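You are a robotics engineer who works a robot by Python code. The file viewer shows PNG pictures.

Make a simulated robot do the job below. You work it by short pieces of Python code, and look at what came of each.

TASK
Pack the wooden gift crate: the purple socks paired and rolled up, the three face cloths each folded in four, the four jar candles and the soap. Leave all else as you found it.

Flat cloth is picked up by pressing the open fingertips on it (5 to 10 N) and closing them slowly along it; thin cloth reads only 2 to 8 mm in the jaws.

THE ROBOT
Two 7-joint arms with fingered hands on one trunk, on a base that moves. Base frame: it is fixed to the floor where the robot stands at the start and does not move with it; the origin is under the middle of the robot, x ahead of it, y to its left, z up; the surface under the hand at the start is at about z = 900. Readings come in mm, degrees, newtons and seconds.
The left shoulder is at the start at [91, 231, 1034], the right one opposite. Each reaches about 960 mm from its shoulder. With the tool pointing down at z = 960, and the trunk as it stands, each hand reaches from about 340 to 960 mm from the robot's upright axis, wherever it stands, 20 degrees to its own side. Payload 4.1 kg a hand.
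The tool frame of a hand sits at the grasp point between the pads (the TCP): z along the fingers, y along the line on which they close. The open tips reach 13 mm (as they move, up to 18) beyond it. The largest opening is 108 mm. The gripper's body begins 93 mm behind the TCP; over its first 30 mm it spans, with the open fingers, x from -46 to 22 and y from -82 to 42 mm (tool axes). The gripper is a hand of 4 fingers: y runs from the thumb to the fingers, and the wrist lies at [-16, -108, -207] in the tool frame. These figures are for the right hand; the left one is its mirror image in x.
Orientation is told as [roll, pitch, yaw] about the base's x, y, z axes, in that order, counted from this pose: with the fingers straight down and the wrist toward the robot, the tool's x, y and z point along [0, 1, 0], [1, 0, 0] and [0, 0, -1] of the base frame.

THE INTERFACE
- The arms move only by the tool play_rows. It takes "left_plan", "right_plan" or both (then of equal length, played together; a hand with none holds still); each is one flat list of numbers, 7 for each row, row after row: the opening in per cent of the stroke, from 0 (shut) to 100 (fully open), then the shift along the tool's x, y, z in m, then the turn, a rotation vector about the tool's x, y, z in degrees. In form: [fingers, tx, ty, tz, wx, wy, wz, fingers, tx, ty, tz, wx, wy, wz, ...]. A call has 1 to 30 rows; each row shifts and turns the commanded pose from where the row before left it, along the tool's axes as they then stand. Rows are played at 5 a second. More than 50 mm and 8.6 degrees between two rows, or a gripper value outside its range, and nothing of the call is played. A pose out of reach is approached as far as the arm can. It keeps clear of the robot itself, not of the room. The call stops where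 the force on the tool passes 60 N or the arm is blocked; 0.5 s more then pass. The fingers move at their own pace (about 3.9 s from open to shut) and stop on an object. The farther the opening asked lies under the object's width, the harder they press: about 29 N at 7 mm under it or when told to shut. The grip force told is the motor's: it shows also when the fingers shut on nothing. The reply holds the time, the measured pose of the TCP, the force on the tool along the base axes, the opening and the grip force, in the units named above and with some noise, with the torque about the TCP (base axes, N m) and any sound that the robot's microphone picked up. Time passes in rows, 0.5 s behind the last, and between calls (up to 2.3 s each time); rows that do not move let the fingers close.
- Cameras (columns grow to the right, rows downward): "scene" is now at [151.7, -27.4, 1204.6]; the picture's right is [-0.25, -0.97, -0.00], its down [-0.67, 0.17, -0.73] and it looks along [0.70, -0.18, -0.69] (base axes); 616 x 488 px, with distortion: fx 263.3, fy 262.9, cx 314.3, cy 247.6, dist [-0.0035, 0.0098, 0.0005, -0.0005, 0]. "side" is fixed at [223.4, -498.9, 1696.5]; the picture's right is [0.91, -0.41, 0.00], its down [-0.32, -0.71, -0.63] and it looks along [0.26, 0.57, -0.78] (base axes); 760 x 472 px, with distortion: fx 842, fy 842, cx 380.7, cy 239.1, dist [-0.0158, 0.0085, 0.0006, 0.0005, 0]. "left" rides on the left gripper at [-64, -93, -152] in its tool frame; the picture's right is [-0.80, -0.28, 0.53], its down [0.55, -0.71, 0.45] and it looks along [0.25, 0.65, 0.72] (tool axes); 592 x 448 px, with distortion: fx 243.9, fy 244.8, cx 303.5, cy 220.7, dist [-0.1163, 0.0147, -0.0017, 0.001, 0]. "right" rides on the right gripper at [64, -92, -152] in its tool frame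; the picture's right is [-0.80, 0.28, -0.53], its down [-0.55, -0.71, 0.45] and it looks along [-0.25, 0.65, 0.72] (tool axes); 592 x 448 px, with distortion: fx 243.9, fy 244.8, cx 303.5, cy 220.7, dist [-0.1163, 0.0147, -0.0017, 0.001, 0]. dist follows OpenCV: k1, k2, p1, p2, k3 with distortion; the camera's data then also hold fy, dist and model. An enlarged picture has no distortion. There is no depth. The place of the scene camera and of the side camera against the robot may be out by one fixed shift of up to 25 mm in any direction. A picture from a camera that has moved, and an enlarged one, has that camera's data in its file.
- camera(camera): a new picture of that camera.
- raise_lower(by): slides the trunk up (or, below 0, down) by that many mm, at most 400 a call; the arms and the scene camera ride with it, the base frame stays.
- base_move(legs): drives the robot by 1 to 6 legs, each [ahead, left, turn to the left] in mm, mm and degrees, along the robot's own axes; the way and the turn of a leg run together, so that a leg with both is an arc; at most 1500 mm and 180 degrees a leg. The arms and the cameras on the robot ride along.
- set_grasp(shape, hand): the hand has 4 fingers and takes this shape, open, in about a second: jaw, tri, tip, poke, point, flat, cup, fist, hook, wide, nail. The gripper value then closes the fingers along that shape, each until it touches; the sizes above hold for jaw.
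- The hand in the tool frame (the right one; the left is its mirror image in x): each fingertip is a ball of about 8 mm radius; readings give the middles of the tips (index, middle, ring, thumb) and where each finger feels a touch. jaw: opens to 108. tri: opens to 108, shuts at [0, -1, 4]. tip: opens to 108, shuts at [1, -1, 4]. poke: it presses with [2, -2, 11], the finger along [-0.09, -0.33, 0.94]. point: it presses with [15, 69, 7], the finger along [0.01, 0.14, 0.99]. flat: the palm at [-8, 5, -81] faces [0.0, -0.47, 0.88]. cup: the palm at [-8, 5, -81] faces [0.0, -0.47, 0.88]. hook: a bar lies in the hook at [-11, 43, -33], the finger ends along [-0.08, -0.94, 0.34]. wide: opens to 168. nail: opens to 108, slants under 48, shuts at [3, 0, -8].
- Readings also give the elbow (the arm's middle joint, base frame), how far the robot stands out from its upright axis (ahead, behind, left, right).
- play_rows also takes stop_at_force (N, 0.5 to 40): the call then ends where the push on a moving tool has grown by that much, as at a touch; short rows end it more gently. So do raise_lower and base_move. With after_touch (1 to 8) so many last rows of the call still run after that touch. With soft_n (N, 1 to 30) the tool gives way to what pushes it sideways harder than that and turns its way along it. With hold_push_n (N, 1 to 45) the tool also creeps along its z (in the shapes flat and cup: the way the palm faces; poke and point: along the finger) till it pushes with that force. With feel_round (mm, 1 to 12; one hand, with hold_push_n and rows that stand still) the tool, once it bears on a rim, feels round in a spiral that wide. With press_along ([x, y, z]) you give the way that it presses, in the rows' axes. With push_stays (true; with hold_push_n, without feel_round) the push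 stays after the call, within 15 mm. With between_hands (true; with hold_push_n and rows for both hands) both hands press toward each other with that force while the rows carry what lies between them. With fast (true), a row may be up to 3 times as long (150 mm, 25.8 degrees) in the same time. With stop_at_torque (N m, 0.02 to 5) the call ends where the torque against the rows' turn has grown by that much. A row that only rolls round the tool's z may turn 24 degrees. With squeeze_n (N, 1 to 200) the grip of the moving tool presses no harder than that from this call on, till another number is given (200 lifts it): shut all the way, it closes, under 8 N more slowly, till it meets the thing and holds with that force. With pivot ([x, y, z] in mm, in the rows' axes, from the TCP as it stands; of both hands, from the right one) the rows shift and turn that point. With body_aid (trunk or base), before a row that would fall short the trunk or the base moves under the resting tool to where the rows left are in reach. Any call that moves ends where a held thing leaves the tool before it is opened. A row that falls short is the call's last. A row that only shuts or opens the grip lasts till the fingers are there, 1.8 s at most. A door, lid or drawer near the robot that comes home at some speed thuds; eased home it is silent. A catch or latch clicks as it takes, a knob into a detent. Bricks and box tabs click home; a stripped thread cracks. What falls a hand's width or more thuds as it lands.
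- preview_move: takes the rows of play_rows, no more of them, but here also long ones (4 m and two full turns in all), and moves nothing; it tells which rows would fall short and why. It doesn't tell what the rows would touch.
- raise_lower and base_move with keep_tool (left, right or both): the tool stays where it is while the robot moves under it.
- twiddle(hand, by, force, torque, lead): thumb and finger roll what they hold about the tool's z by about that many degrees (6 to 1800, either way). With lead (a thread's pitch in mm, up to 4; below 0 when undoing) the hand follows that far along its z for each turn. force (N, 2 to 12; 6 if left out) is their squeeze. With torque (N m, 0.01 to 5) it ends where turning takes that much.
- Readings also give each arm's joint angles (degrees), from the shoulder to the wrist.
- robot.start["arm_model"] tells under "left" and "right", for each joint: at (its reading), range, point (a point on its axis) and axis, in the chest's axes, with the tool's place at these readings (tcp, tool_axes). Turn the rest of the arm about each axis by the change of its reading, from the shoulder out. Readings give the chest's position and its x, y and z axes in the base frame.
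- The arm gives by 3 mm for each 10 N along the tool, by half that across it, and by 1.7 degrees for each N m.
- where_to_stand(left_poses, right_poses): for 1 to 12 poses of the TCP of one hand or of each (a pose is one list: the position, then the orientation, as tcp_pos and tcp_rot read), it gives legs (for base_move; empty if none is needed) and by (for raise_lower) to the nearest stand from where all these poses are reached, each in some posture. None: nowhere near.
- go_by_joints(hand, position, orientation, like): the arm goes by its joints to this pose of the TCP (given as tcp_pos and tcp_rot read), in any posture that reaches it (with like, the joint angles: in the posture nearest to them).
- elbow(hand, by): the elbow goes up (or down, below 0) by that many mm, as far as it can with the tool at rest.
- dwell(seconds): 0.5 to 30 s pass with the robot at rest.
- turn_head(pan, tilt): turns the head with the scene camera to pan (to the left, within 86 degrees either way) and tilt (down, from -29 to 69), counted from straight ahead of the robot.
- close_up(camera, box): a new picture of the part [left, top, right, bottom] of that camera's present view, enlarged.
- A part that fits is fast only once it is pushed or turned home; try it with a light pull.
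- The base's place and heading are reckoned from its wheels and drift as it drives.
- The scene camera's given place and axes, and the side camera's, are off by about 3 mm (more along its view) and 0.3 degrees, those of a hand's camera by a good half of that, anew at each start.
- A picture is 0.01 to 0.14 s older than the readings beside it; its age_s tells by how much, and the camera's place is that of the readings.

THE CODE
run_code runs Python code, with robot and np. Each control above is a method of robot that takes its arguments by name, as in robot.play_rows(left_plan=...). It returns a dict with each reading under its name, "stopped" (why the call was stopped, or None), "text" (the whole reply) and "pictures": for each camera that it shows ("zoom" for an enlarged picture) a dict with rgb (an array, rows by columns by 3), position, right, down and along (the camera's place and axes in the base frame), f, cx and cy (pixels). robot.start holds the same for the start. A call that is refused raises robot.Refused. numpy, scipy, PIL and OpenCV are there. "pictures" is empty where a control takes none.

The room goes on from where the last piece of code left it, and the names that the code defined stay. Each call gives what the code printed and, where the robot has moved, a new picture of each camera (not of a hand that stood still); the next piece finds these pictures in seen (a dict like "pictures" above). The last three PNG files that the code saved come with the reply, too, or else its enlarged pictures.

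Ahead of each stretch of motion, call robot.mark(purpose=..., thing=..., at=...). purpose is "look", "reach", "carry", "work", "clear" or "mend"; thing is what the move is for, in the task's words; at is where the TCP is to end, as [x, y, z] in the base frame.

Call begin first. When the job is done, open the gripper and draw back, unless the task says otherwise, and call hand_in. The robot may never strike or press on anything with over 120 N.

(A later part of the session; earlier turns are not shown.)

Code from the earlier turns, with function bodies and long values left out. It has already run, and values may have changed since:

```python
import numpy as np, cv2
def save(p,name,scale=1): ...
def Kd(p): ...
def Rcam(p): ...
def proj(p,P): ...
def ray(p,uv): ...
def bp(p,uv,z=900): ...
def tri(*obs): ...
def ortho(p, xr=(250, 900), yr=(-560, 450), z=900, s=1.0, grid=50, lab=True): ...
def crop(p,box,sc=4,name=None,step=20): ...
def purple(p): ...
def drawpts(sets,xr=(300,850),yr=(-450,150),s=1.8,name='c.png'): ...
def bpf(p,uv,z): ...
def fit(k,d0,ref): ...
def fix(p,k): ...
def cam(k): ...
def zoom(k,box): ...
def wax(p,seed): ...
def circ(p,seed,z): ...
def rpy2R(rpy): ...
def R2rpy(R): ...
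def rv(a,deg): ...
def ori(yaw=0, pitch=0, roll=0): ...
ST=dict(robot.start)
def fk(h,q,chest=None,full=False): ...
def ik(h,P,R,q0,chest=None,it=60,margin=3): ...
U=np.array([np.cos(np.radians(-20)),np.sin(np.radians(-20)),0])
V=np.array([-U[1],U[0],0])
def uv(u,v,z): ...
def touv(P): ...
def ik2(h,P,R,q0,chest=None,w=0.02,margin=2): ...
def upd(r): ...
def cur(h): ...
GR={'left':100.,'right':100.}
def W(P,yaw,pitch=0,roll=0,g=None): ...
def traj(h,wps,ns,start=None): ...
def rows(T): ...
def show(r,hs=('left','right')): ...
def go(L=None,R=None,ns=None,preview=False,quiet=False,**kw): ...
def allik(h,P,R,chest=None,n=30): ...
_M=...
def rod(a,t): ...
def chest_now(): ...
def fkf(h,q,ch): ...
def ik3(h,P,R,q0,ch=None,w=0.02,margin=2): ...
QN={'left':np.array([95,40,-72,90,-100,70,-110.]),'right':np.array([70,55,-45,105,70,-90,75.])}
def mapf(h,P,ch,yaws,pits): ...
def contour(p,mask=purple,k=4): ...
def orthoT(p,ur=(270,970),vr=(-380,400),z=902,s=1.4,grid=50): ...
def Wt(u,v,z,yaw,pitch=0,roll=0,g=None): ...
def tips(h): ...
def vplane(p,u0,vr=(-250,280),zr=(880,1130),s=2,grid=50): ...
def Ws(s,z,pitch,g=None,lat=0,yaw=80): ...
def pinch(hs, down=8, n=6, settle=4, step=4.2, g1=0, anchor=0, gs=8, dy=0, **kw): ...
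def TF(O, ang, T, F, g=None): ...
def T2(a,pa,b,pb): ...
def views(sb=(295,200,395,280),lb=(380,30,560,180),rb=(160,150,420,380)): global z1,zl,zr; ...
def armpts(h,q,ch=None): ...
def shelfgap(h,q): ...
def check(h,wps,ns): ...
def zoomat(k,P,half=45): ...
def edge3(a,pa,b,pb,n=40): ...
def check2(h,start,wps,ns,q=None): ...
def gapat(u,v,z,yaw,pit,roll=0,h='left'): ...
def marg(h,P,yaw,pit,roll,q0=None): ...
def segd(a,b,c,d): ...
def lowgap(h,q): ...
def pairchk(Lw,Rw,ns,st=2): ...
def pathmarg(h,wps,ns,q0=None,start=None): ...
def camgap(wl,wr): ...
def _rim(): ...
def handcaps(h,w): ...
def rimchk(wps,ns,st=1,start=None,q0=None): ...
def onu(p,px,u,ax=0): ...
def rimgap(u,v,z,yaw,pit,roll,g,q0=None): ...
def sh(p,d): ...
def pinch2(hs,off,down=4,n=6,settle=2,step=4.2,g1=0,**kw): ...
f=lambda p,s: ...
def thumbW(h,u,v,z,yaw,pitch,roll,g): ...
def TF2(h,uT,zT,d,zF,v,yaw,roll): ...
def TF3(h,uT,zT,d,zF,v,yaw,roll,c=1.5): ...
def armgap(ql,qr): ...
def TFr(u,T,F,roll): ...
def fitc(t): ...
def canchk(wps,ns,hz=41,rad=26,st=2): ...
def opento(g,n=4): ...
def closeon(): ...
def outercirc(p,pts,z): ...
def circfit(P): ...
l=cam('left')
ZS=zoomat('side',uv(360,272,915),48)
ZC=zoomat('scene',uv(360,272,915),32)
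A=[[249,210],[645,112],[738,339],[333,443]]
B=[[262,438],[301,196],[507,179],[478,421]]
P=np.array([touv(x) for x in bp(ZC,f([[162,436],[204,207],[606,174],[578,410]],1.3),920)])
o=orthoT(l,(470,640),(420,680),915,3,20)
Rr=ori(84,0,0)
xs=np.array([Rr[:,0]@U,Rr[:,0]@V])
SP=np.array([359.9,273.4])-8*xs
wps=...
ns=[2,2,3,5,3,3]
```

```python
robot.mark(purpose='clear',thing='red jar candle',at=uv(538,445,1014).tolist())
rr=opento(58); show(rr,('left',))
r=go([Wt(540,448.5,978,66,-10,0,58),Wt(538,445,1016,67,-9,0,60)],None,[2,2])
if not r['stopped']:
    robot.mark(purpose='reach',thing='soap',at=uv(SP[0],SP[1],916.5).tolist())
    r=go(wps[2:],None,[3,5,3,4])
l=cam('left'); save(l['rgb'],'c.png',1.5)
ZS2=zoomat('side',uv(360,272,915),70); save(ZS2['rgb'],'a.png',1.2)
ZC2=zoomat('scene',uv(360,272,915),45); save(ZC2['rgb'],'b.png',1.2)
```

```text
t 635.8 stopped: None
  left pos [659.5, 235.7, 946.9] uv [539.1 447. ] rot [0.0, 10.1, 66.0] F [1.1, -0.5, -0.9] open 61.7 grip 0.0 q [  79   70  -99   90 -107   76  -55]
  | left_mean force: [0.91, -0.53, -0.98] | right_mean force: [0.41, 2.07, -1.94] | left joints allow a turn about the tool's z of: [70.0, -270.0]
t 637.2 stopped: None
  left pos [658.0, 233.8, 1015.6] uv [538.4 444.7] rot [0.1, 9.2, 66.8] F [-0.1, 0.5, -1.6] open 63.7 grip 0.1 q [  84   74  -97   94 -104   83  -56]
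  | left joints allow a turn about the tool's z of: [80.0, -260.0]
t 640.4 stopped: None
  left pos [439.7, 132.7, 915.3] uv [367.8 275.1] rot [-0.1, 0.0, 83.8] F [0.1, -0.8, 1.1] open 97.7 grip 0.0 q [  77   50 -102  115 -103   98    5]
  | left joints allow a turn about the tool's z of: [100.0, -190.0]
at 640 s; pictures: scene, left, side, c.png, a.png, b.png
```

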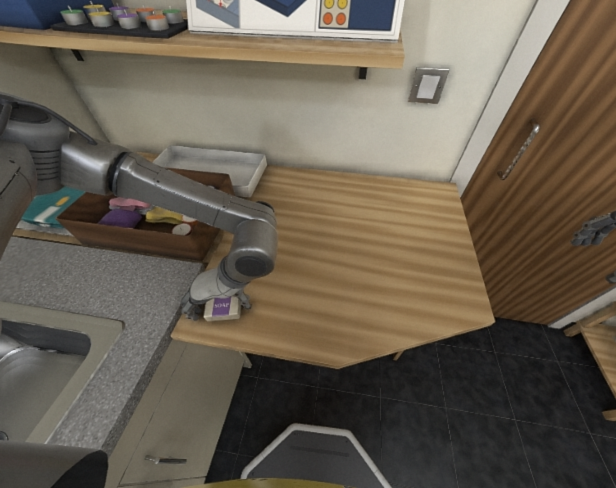

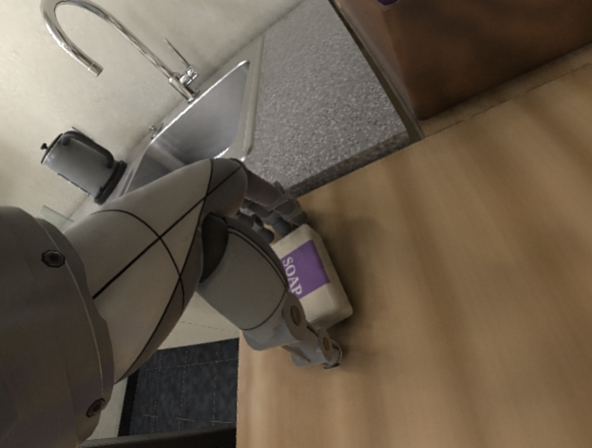

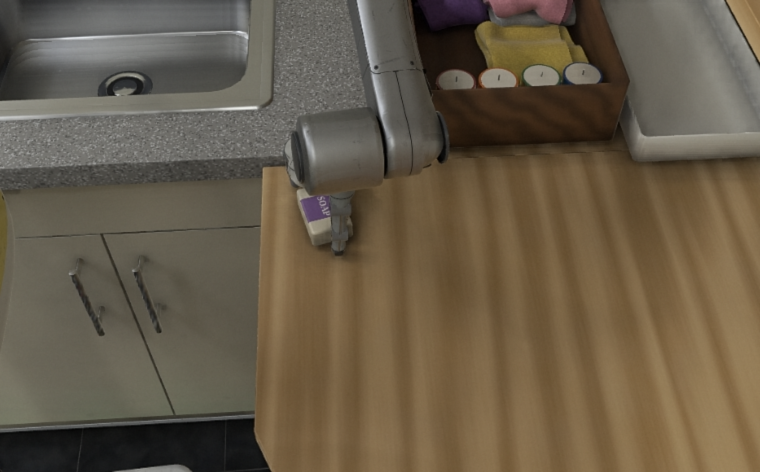

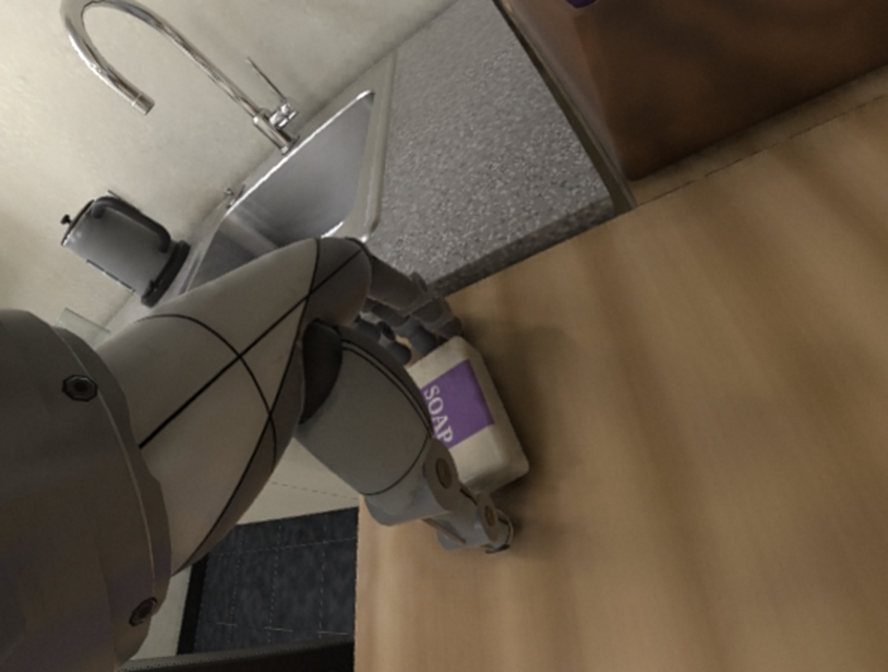

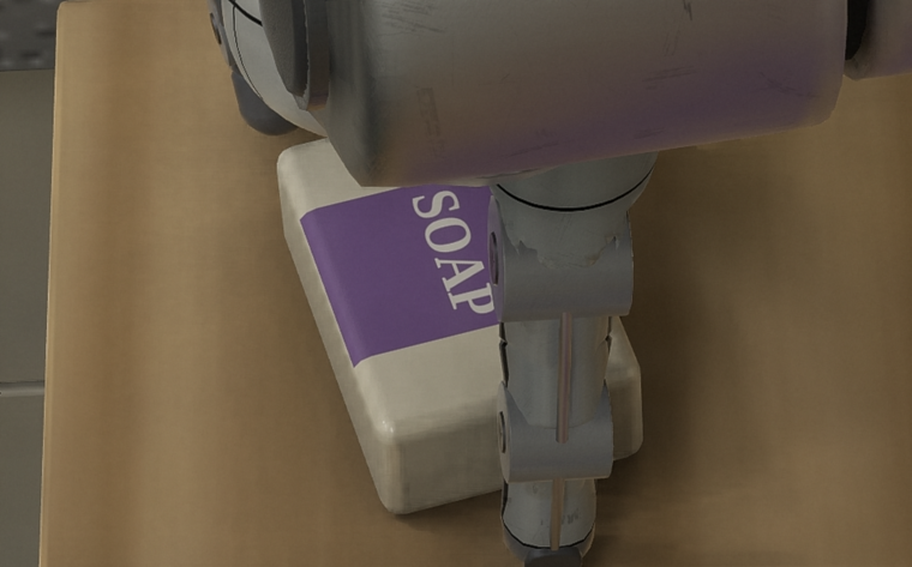

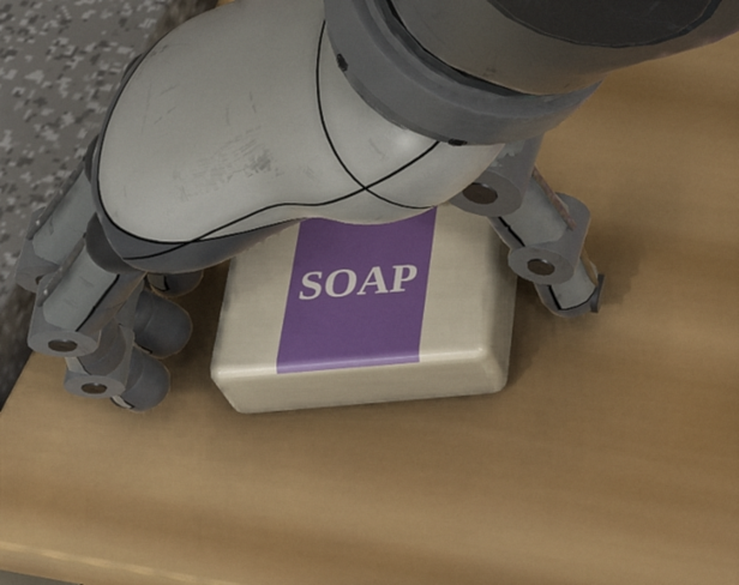

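```python
pp=[[g,0,0,0,0,0,0] for g in (85,80,75,70,65,61,60)]
rr=upd(robot.play_rows(left_plan=np.array(pp,float).ravel().tolist(),squeeze_n=16)); GR['left']=60.; show(rr,('left',))
print(ST['left_fingertips'])
ZC2=zoomat('scene',uv(360,272,915),45); save(ZC2['rgb'],'b.png',1.2)
zl=zoomat('left',uv(360,273,915),80); save(zl['rgb'],'a.png',1.2)
wps=[Wt(372,281,955,83,0,0),Wt(440,345,1042,78,0,0),Wt(520,450,1058,72,0,0),Wt(550,535,1025,70,0,0),Wt(552,545,975,70,0,0),Wt(552,545,940,70,0,0)]
ns=[3,4,4,3,3,3]
go(wps,None,ns,preview=True); print(pathmarg('left',wps,ns)); rimchk(wps,ns); check('left',wps,ns); canchk(wps,ns,hz=17,rad=50,st=1)
```

```text
t 643.3 stopped: None
  left pos [440.0, 132.6, 915.6] uv [368.1 275.1] rot [-0.2, 0.0, 83.8] F [0.1, -0.8, 1.1] open 69.8 grip 15.9 q [  77   50 -102  115 -103   98    5]
  | left_mean force: [0.06, -0.81, 1.03] | left_touch: [[-8.3, 37.7, 3.9], [10.5, 37.9, 4.6], [27.9, 38.0, -0.2], [5.4, -37.4, 2.0]] | right_mean force: [0.84, 3.83, -2.62] | left joints allow a turn about the tool's z of: [100.0, -190.0]
[[-7.7, 43.4, 4.1], [10.2, 44.1, 4.3], [28.7, 44.3, 0.1], [5.0, -43.6, 3.1]]
left max step 38.0 max turn 1.7
every row is in reach
left fingertips at the last pose, as now bent (base frame): [[726.0, 363.0, 936.0], [710.0, 370.0, 936.0], [693.0, 376.0, 940.0], [685.0, 287.0, 937.0]]
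(18, 39, [81.0, 69.0, -107.0, 80.0, -110.0, 74.0, -57.0])
rim gap [123, 121, 116, 112, 102, 84, 61, 47, 39, 38, 42, 47, 43, 37, 30, 24, 21, 18, 14, 13, 14]
left shelf/wall gap [237, 227, 198, 147, 112, 82, 65, 62, 73, 90, 103, 104]
load-rim gap [110, 109, 107, 103, 92, 68, 40, 27, 31, 36, 39, 41, 35, 23, 13, 12, 13, 13, 13, 13, 13]
at 643 s; pictures: scene, left, side, b.png, a.png
```

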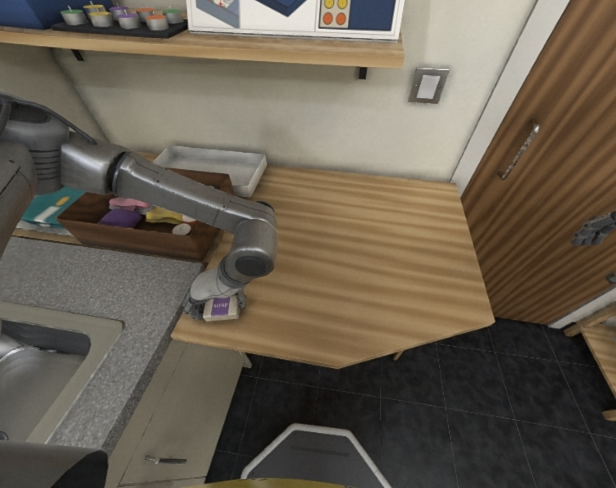

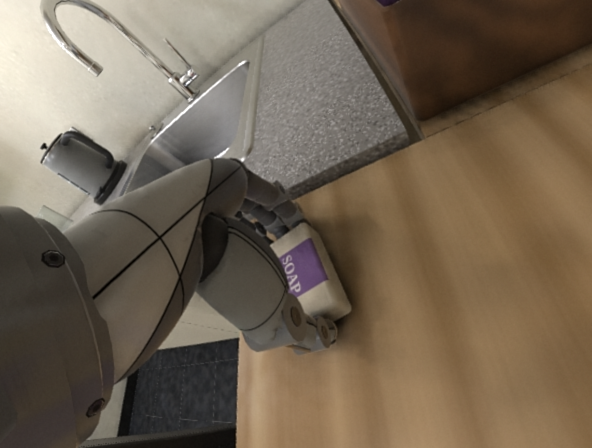

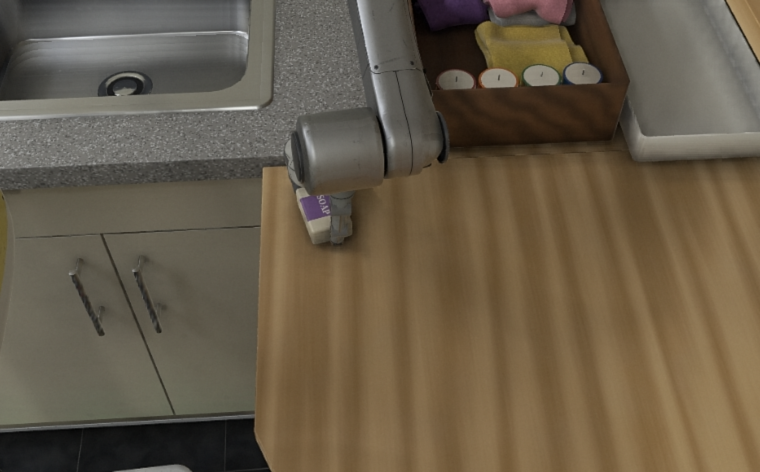

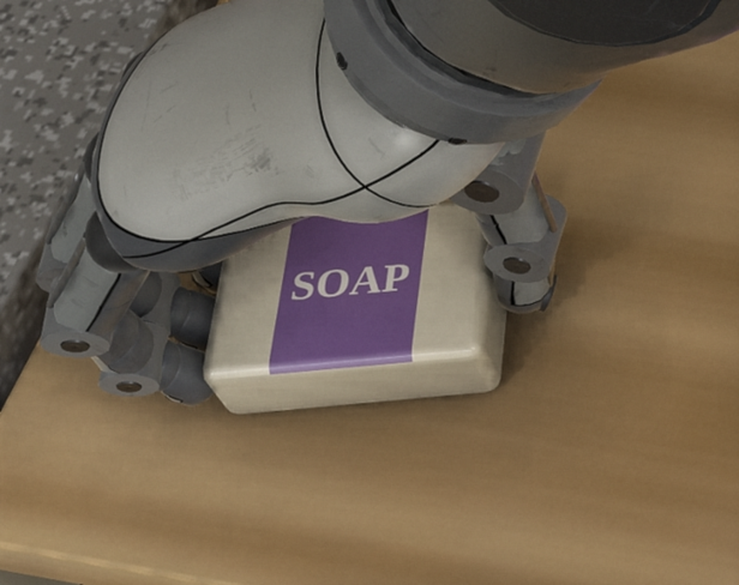

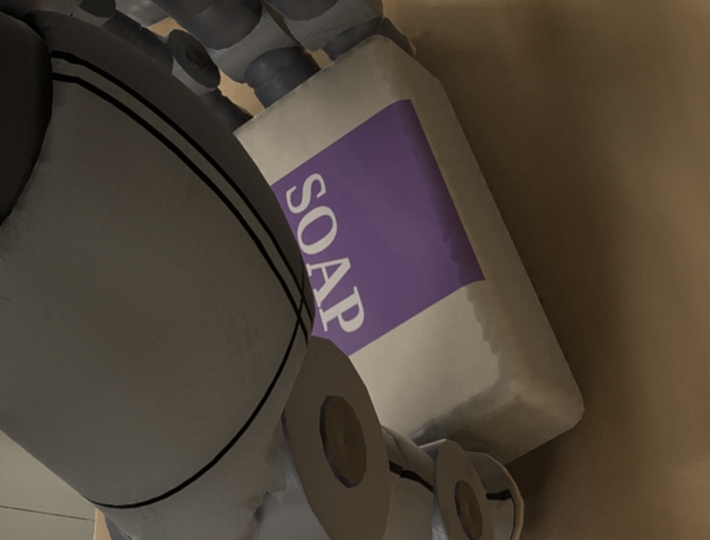

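```python
wps=[Wt(372,281,955,83,0,0),Wt(440,345,1044,78,0,0),Wt(522,450,1058,72,0,0),Wt(551,532,1025,70,0,0),Wt(552,541,975,70,0,0),Wt(552,541,940,70,0,0)]
ns=[3,4,4,3,3,3]
robot.mark(purpose='carry',thing='soap',at=uv(552,541,919.5).tolist())
r=go(wps,None,ns)
l=cam('left'); save(l['rgb'],'c.png',1.5)
z=zoomat('side',uv(560,540,940),70); save(z['rgb'],'a.png',1.2)
zc=zoomat('scene',uv(550,545,960),45); save(zc['rgb'],'b.png',1.2)
```

```text
t 647.8 stopped: None
  left pos [703.1, 322.0, 940.1] uv [550.6 543.1] rot [-0.1, 0.0, 70.3] F [0.6, -0.5, 0.7] open 70.2 grip 16.2 q [  78   70 -103   81 -113   77  -56]
  | left_touch: [[-8.9, 38.5, 4.7], [10.5, 38.5, 3.7], [27.1, 38.0, 0.1], [4.3, -36.4, 3.1]] | left joints allow a turn about the tool's z of: [80.0, -260.0]
at 648 s; pictures: scene, left, side, c.png, a.png, b.png
```

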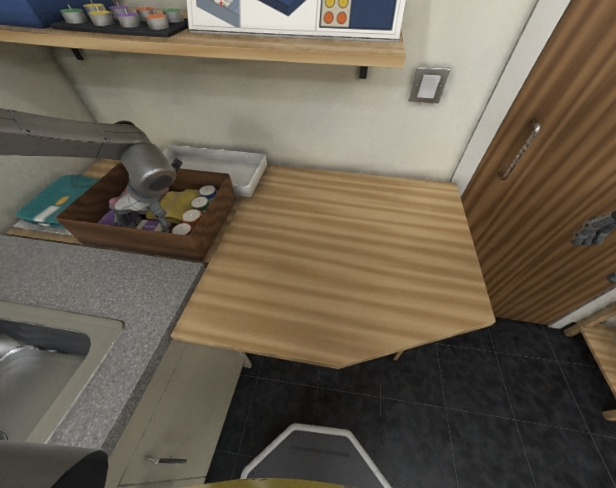

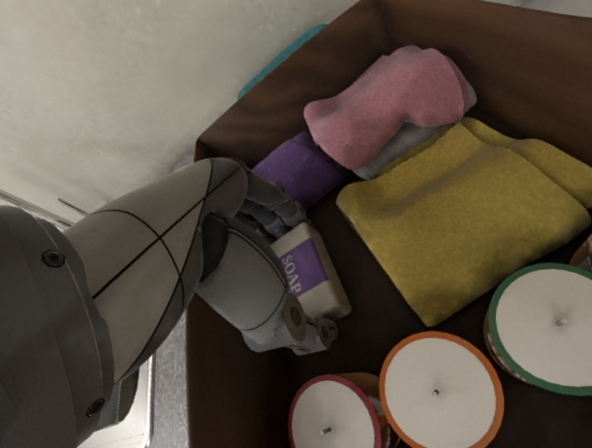

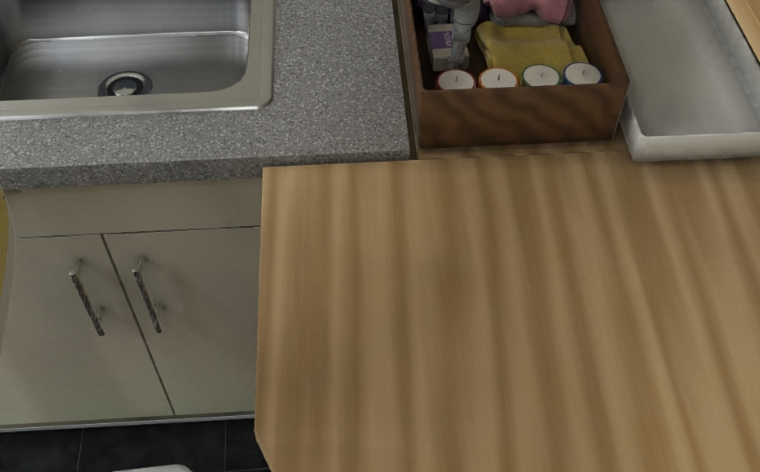

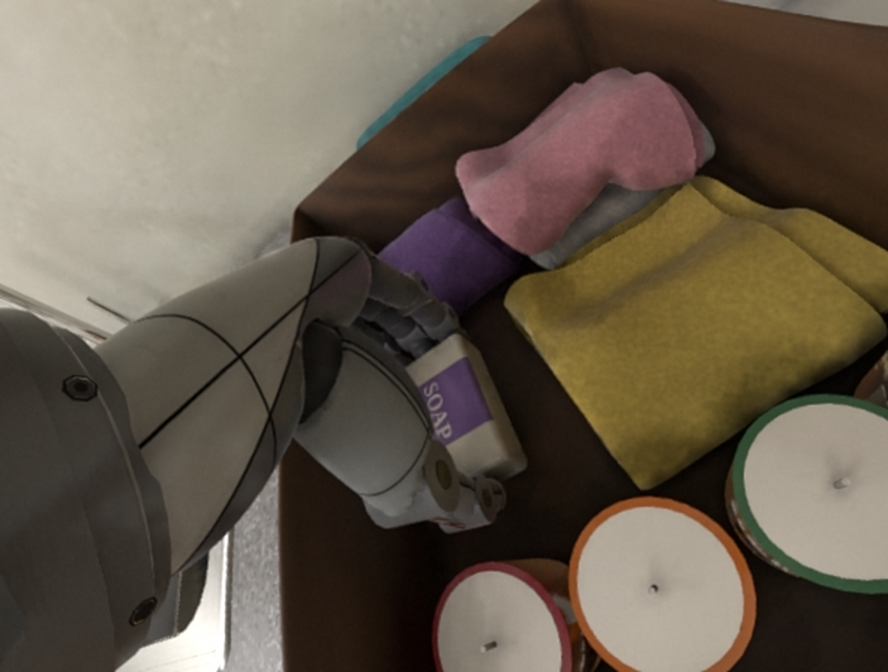

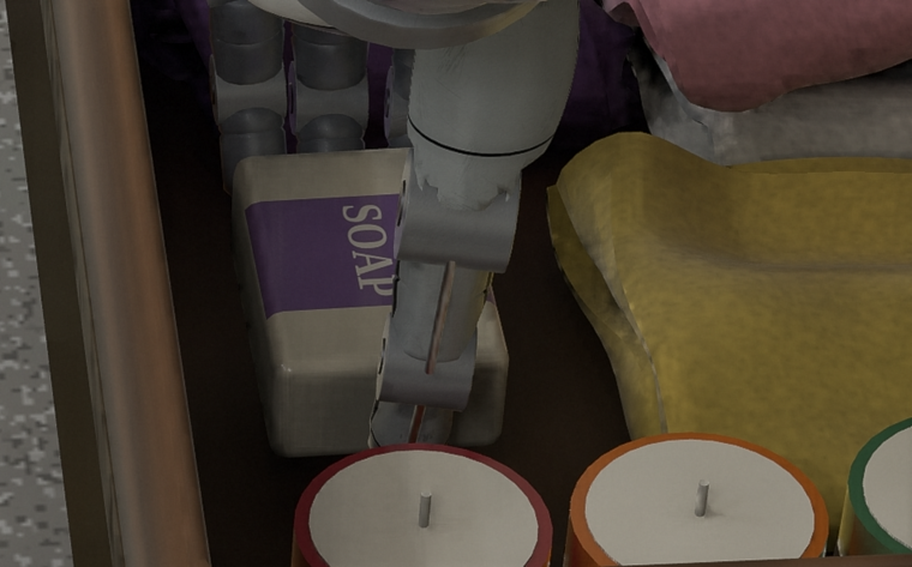

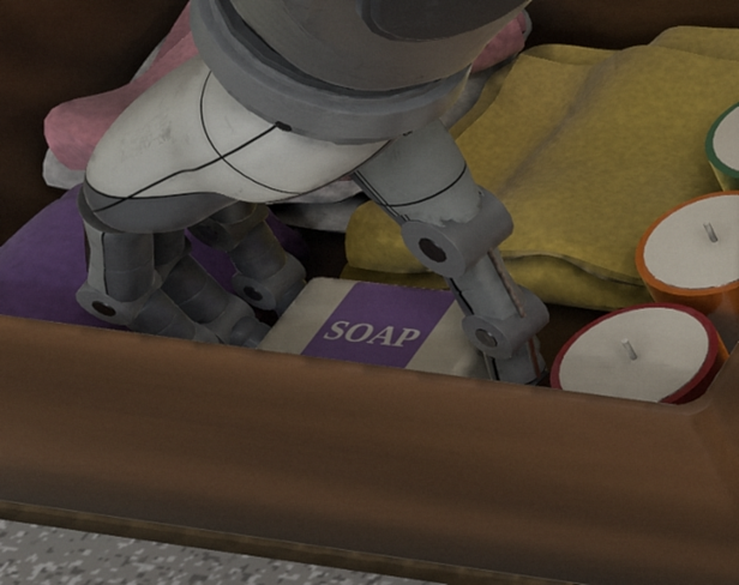

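```python
r=go([Wt(552,539.5,914,70,0,0)],None,[6],stop_at_force=6)
l=cam('left'); save(l['rgb'],'c.png',1.5)
z=zoomat('side',uv(560,540,940),70); save(z['rgb'],'a.png',1.2)
zc=zoomat('scene',uv(550,545,960),45); save(zc['rgb'],'b.png',1.2)
```

```text
t 649.7 stopped: stopped in row 6 (left hand): the force on the tool changed by as much as was asked; the commanded pose now lies on the row's line, as far along as the tool got
  left pos [703.5, 318.3, 919.4] uv [552.2 539.7] rot [-0.2, -0.3, 70.4] F [-0.1, -1.2, 0.4] open 70.4 grip 16.3 q [  77   68 -103   80 -113   76  -55]
  | left_touch: [[-8.4, 37.6, 4.9], [10.3, 37.8, 4.1], [26.7, 38.1, -0.1], [4.9, -36.6, 3.4]] | left joints allow a turn about the tool's z of: [80.0, -260.0] | stopped in row 6 (left hand): the force on the tool changed by as much as was asked; the commanded pose now lies on the row's line, as far along as the tool got
at 650 s; pictures: scene, left, side, c.png, a.png, b.png
```

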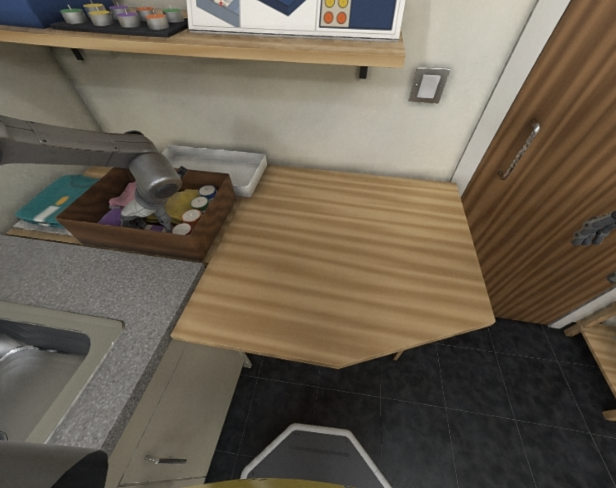

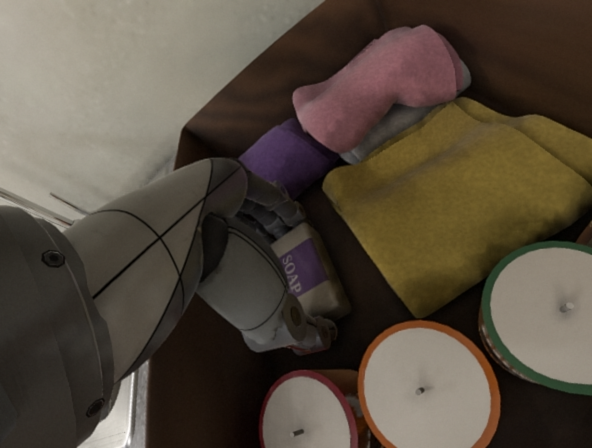

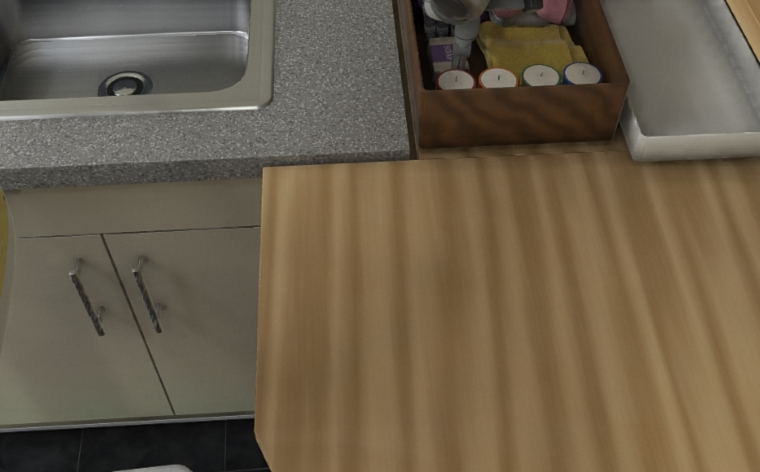

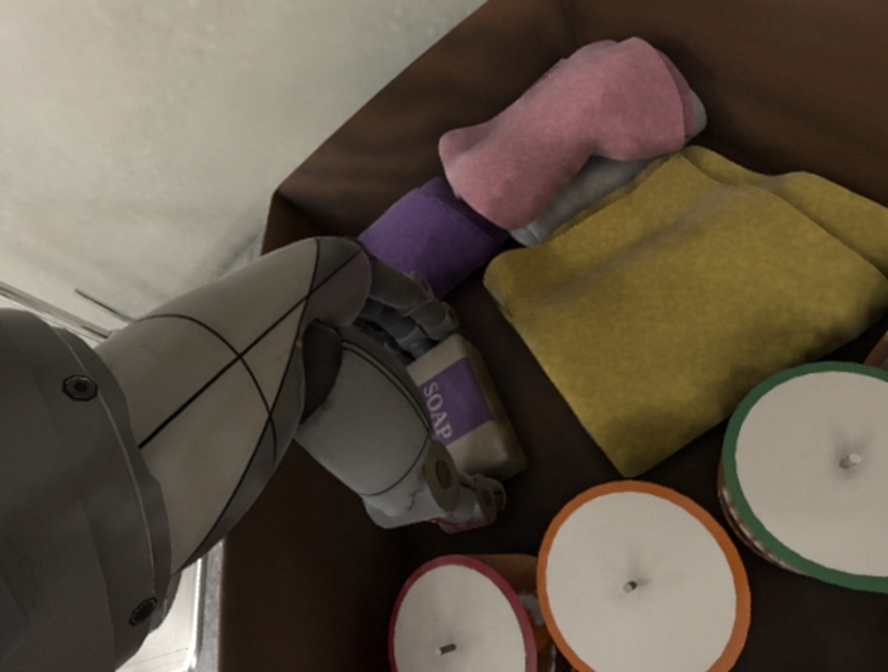

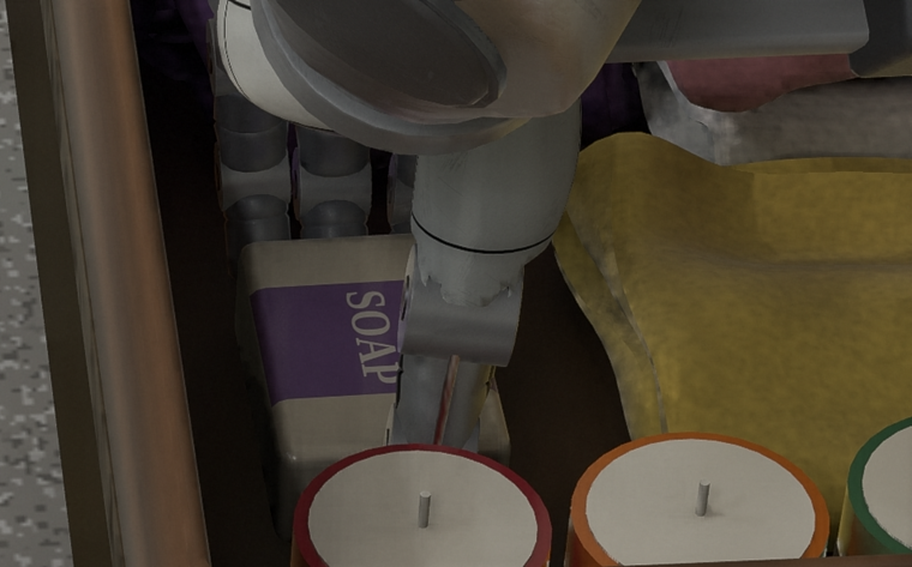

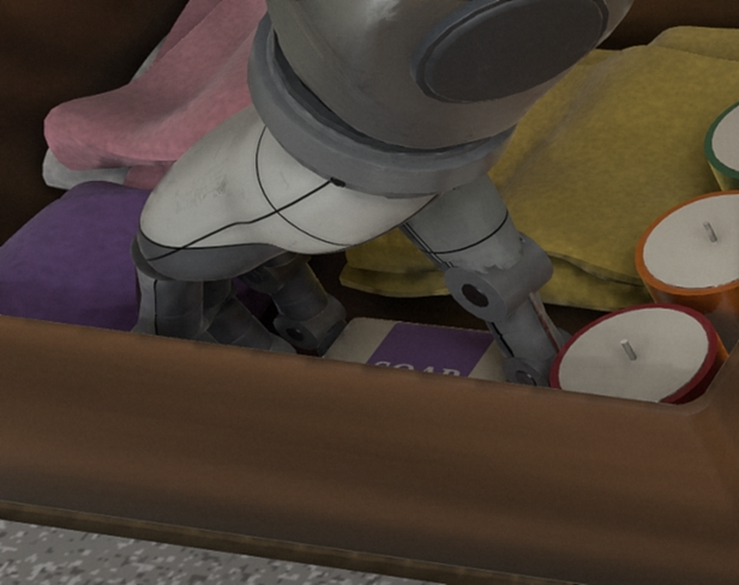

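```python
robot.mark(purpose='clear',thing='soap',at=uv(480,300,1085).tolist())
pp=[[g,0,0,0,0,0,0] for g in (68,73,78,79)]
rr=upd(robot.play_rows(left_plan=np.array(pp,float).ravel().tolist())); GR['left']=79.; show(rr,('left',))
wps=[Wt(552,540,960,70,0,0,79),Wt(550,530,1025,69,-3,0,80),Wt(530,450,1070,65,-8,0,90),Wt(480,300,1085,55,-12,0,100)]
ns=[3,3,3,6]
rimchk(wps,ns); check('left',wps,ns); print(pathmarg('left',wps,ns))
r=go(wps,None,ns)
l=cam('left'); save(l['rgb'],'c.png',1.5)
z=zoomat('left',uv(615,570,930),110); save(z['rgb'],'a.png',1.6)
zc=zoomat('scene',uv(615,570,950),95); save(zc['rgb'],'b.png',1.6)
```

```text
t 651.3 stopped: None
  left pos [703.3, 318.1, 918.6] uv [552.1 539.5] rot [-0.1, -0.3, 69.9] F [0.0, -0.3, 0.2] open 85.9 grip 0.2 q [  77   68 -103   80 -114   75  -55]
  | left_mean force: [0.11, -0.47, 0.69] | right_mean force: [0.24, 4.09, -2.59] | left joints allow a turn about the tool's z of: [80.0, -260.0]
rim gap [13, 14, 14, 14, 19, 23, 29, 38, 48, 53, 55, 57, 58, 56, 59, 62]
left shelf/wall gap [120, 103, 79, 66, 74, 87, 103, 117, 119]
(26, 26, [97.0, 69.0, -98.0, 112.0, -97.0, 88.0, -46.0])
t 654.8 stopped: None
  left pos [554.1, 118.0, 1086.9] uv [480.3 300.4] rot [0.2, 12.4, 55.1] F [1.2, 0.9, 0.1] open 108.0 grip 0.0 q [ 94  70 -93 113 -97  91 -47]
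  | left joints allow a turn about the tool's z of: [100.0, -250.0]
at 655 s; pictures: scene, left, side, c.png, a.png, b.png
```

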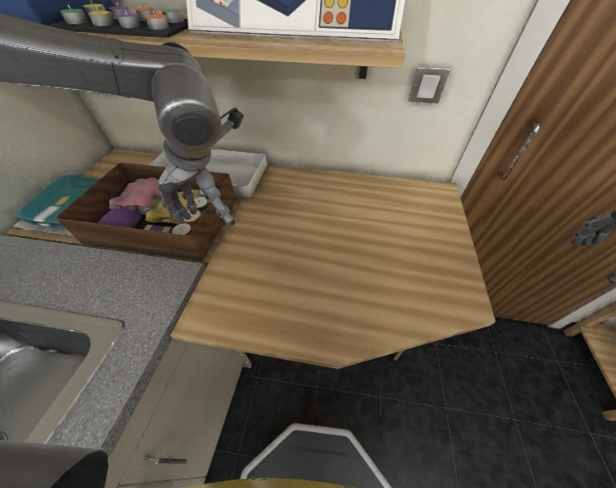

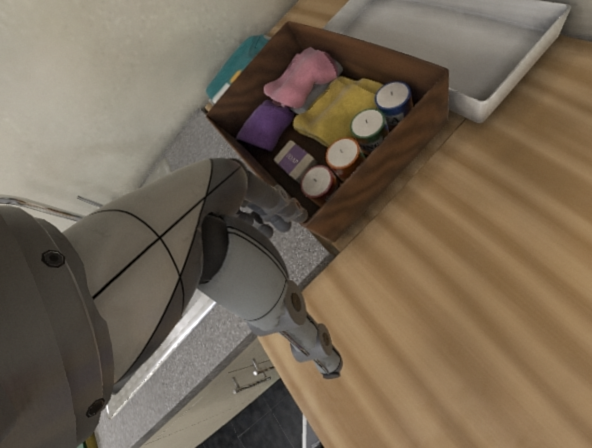

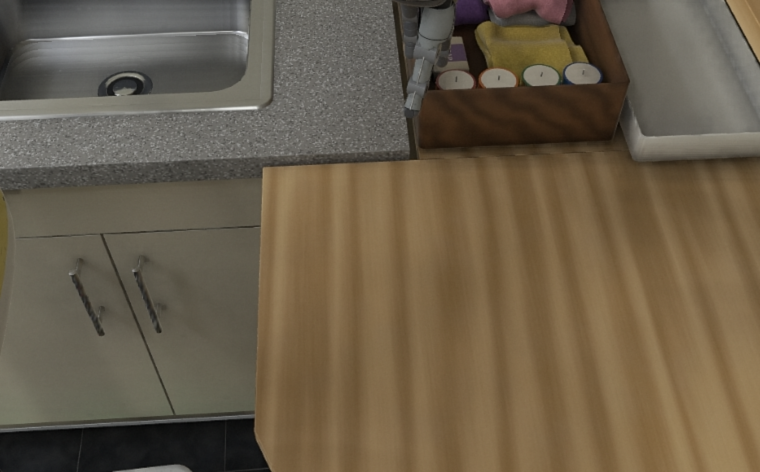

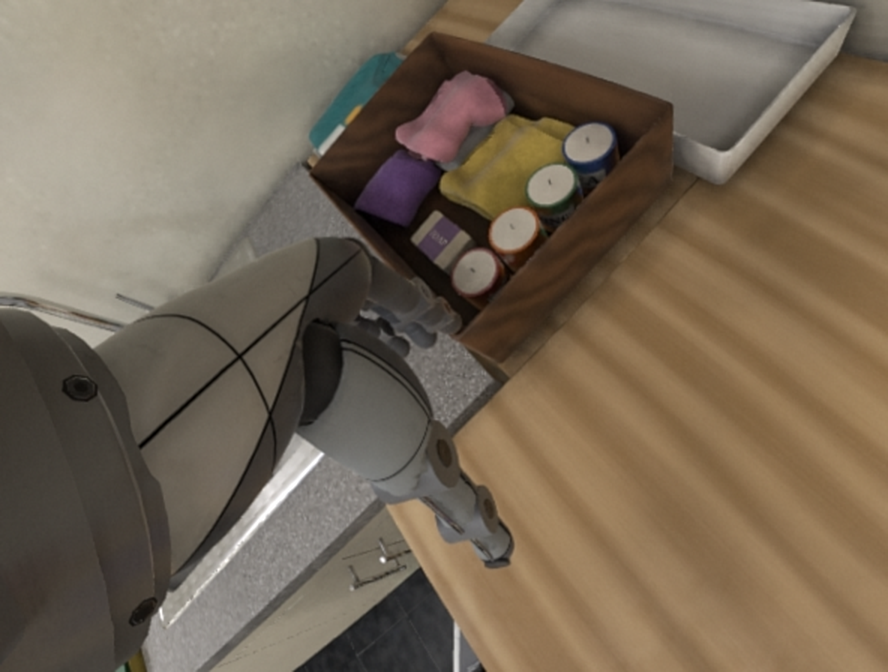

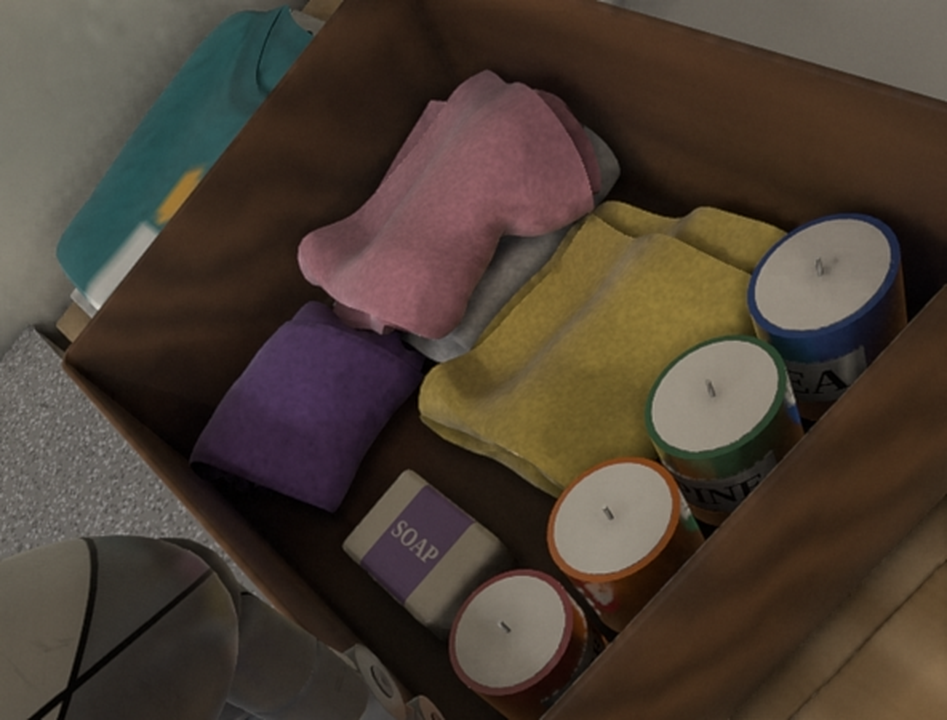

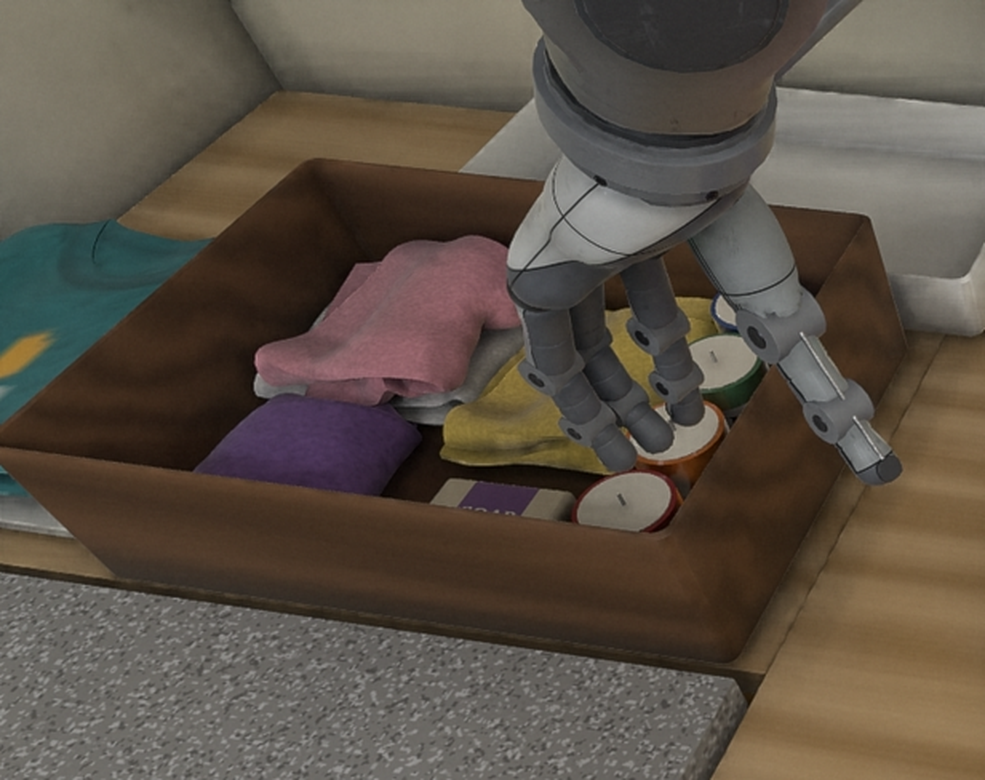

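```python
z1=zoomat('left',uv(660,650,940),55); save(z1['rgb'],'a.png',1.5)
z2=zoomat('scene',uv(650,660,940),48); save(z2['rgb'],'b.png',1.5)
s0=robot.start['pictures']; s1=cam('side'); c1=cam('scene')
print(s0['scene']['position'],c1['position'],s0['scene']['along'],c1['along'])
top=np.hstack([s0['side']['rgb'],s1['rgb']])
bot=np.hstack([s0['scene']['rgb'],c1['rgb']]); bot=np.pad(bot,((0,0),(0,top.shape[1]-bot.shape[1]),(0,0)))
save(np.vstack([top,bot]),'c.png',1)
```

```text
[ 151.7  -27.4 1204.6] [ 113.9  -19.3 1464.8] [ 0.7 -0.2 -0.7] [ 0.6 -0.1 -0.8]
at 655 s; pictures: a.png, b.png, c.png
```

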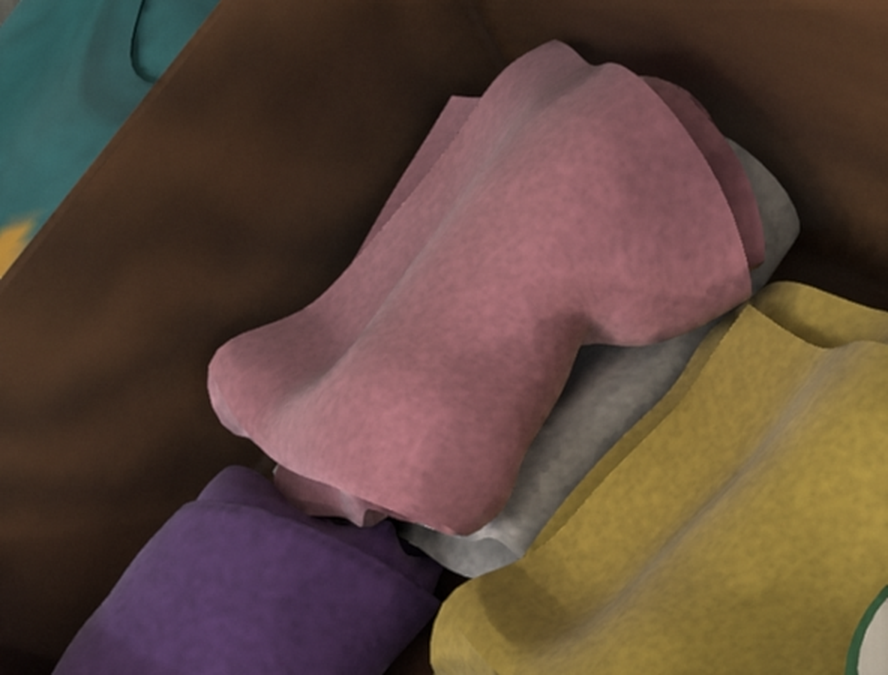

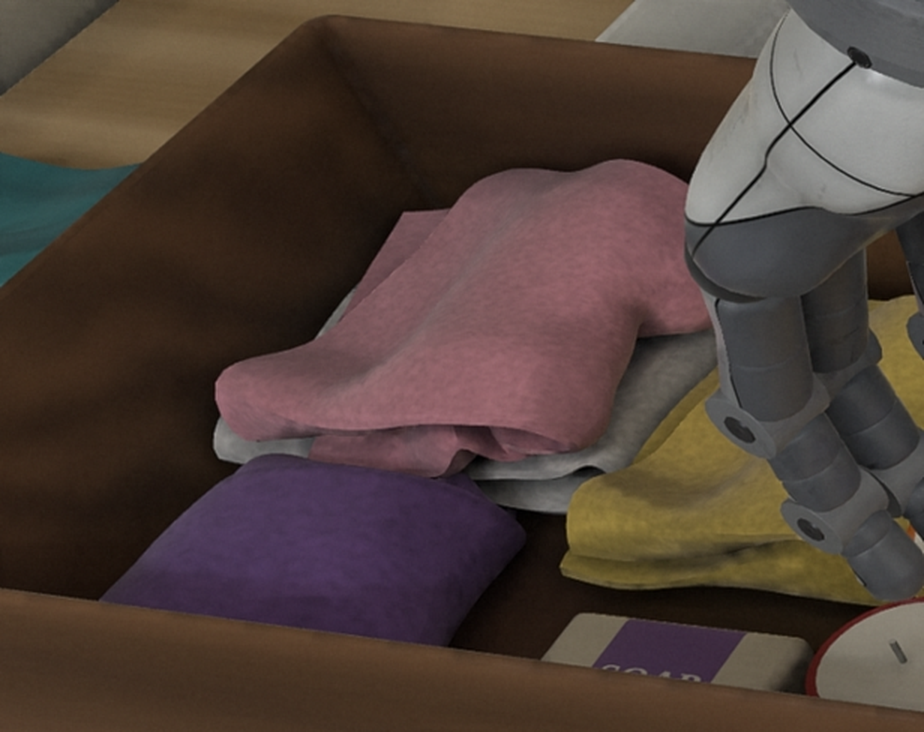

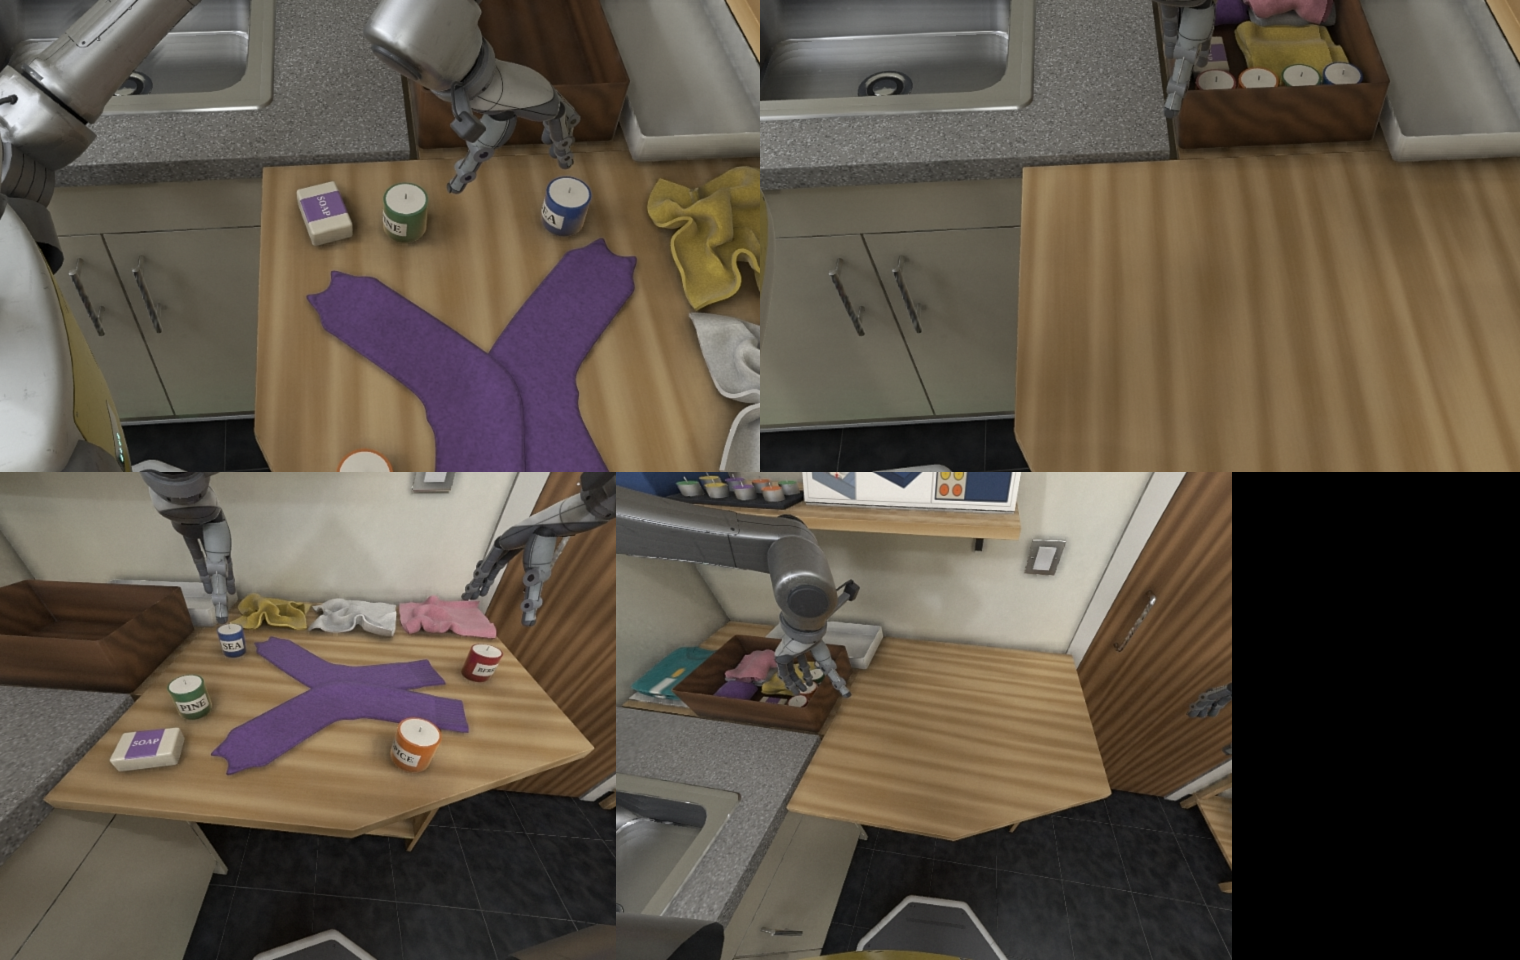

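```python
for nm,a,b in (('near+v',(212,378),(218,392)),('far+v low',(452,97),(403,212)),('notch',(581,346),(636,337)),('near-v',(470,533),(575,450)),('far top1',(555,41),(505,170)),('far top2',(612,64),(618,160)),('under tip',(362,526),(445,475)),('under l',(276,468),(312,440)),('white near',(470,576),(555,512))):
    print(nm,T2(z1,f(a,1.5),z2,f(b,1.5)))
o=orthoT(cam('left'),(480,760),(380,760),945,2.6,20); save(o if not isinstance(o,dict) else o['rgb'],'a.png',1)
z3=zoomat('side',uv(680,610,940),60); save(z3['rgb'],'b.png',1.3)
```

```text
near+v ([618.7, 717.9, 949.3], [1.0, 1.0])
far+v low ([727.1, 734.3, 935.9], [1.0, 1.0])
notch ([681.9, 623.5, 932.8], [0.4, 0.4])
near-v ([625.9, 610.0, 933.9], [1.3, 1.3])
far top1 ([751.4, 709.9, 938.1], [1.4, 1.4])
far top2 ([731.2, 642.9, 964.9], [0.2, 0.2])
under tip ([612.5, 648.2, 930.7], [0.5, 0.5])
under l ([610.9, 685.2, 939.4], [2.5, 2.5])
white near ([624.2, 630.5, 906.5], [1.1, 1.1])
at 655 s; pictures: a.png, b.png
```

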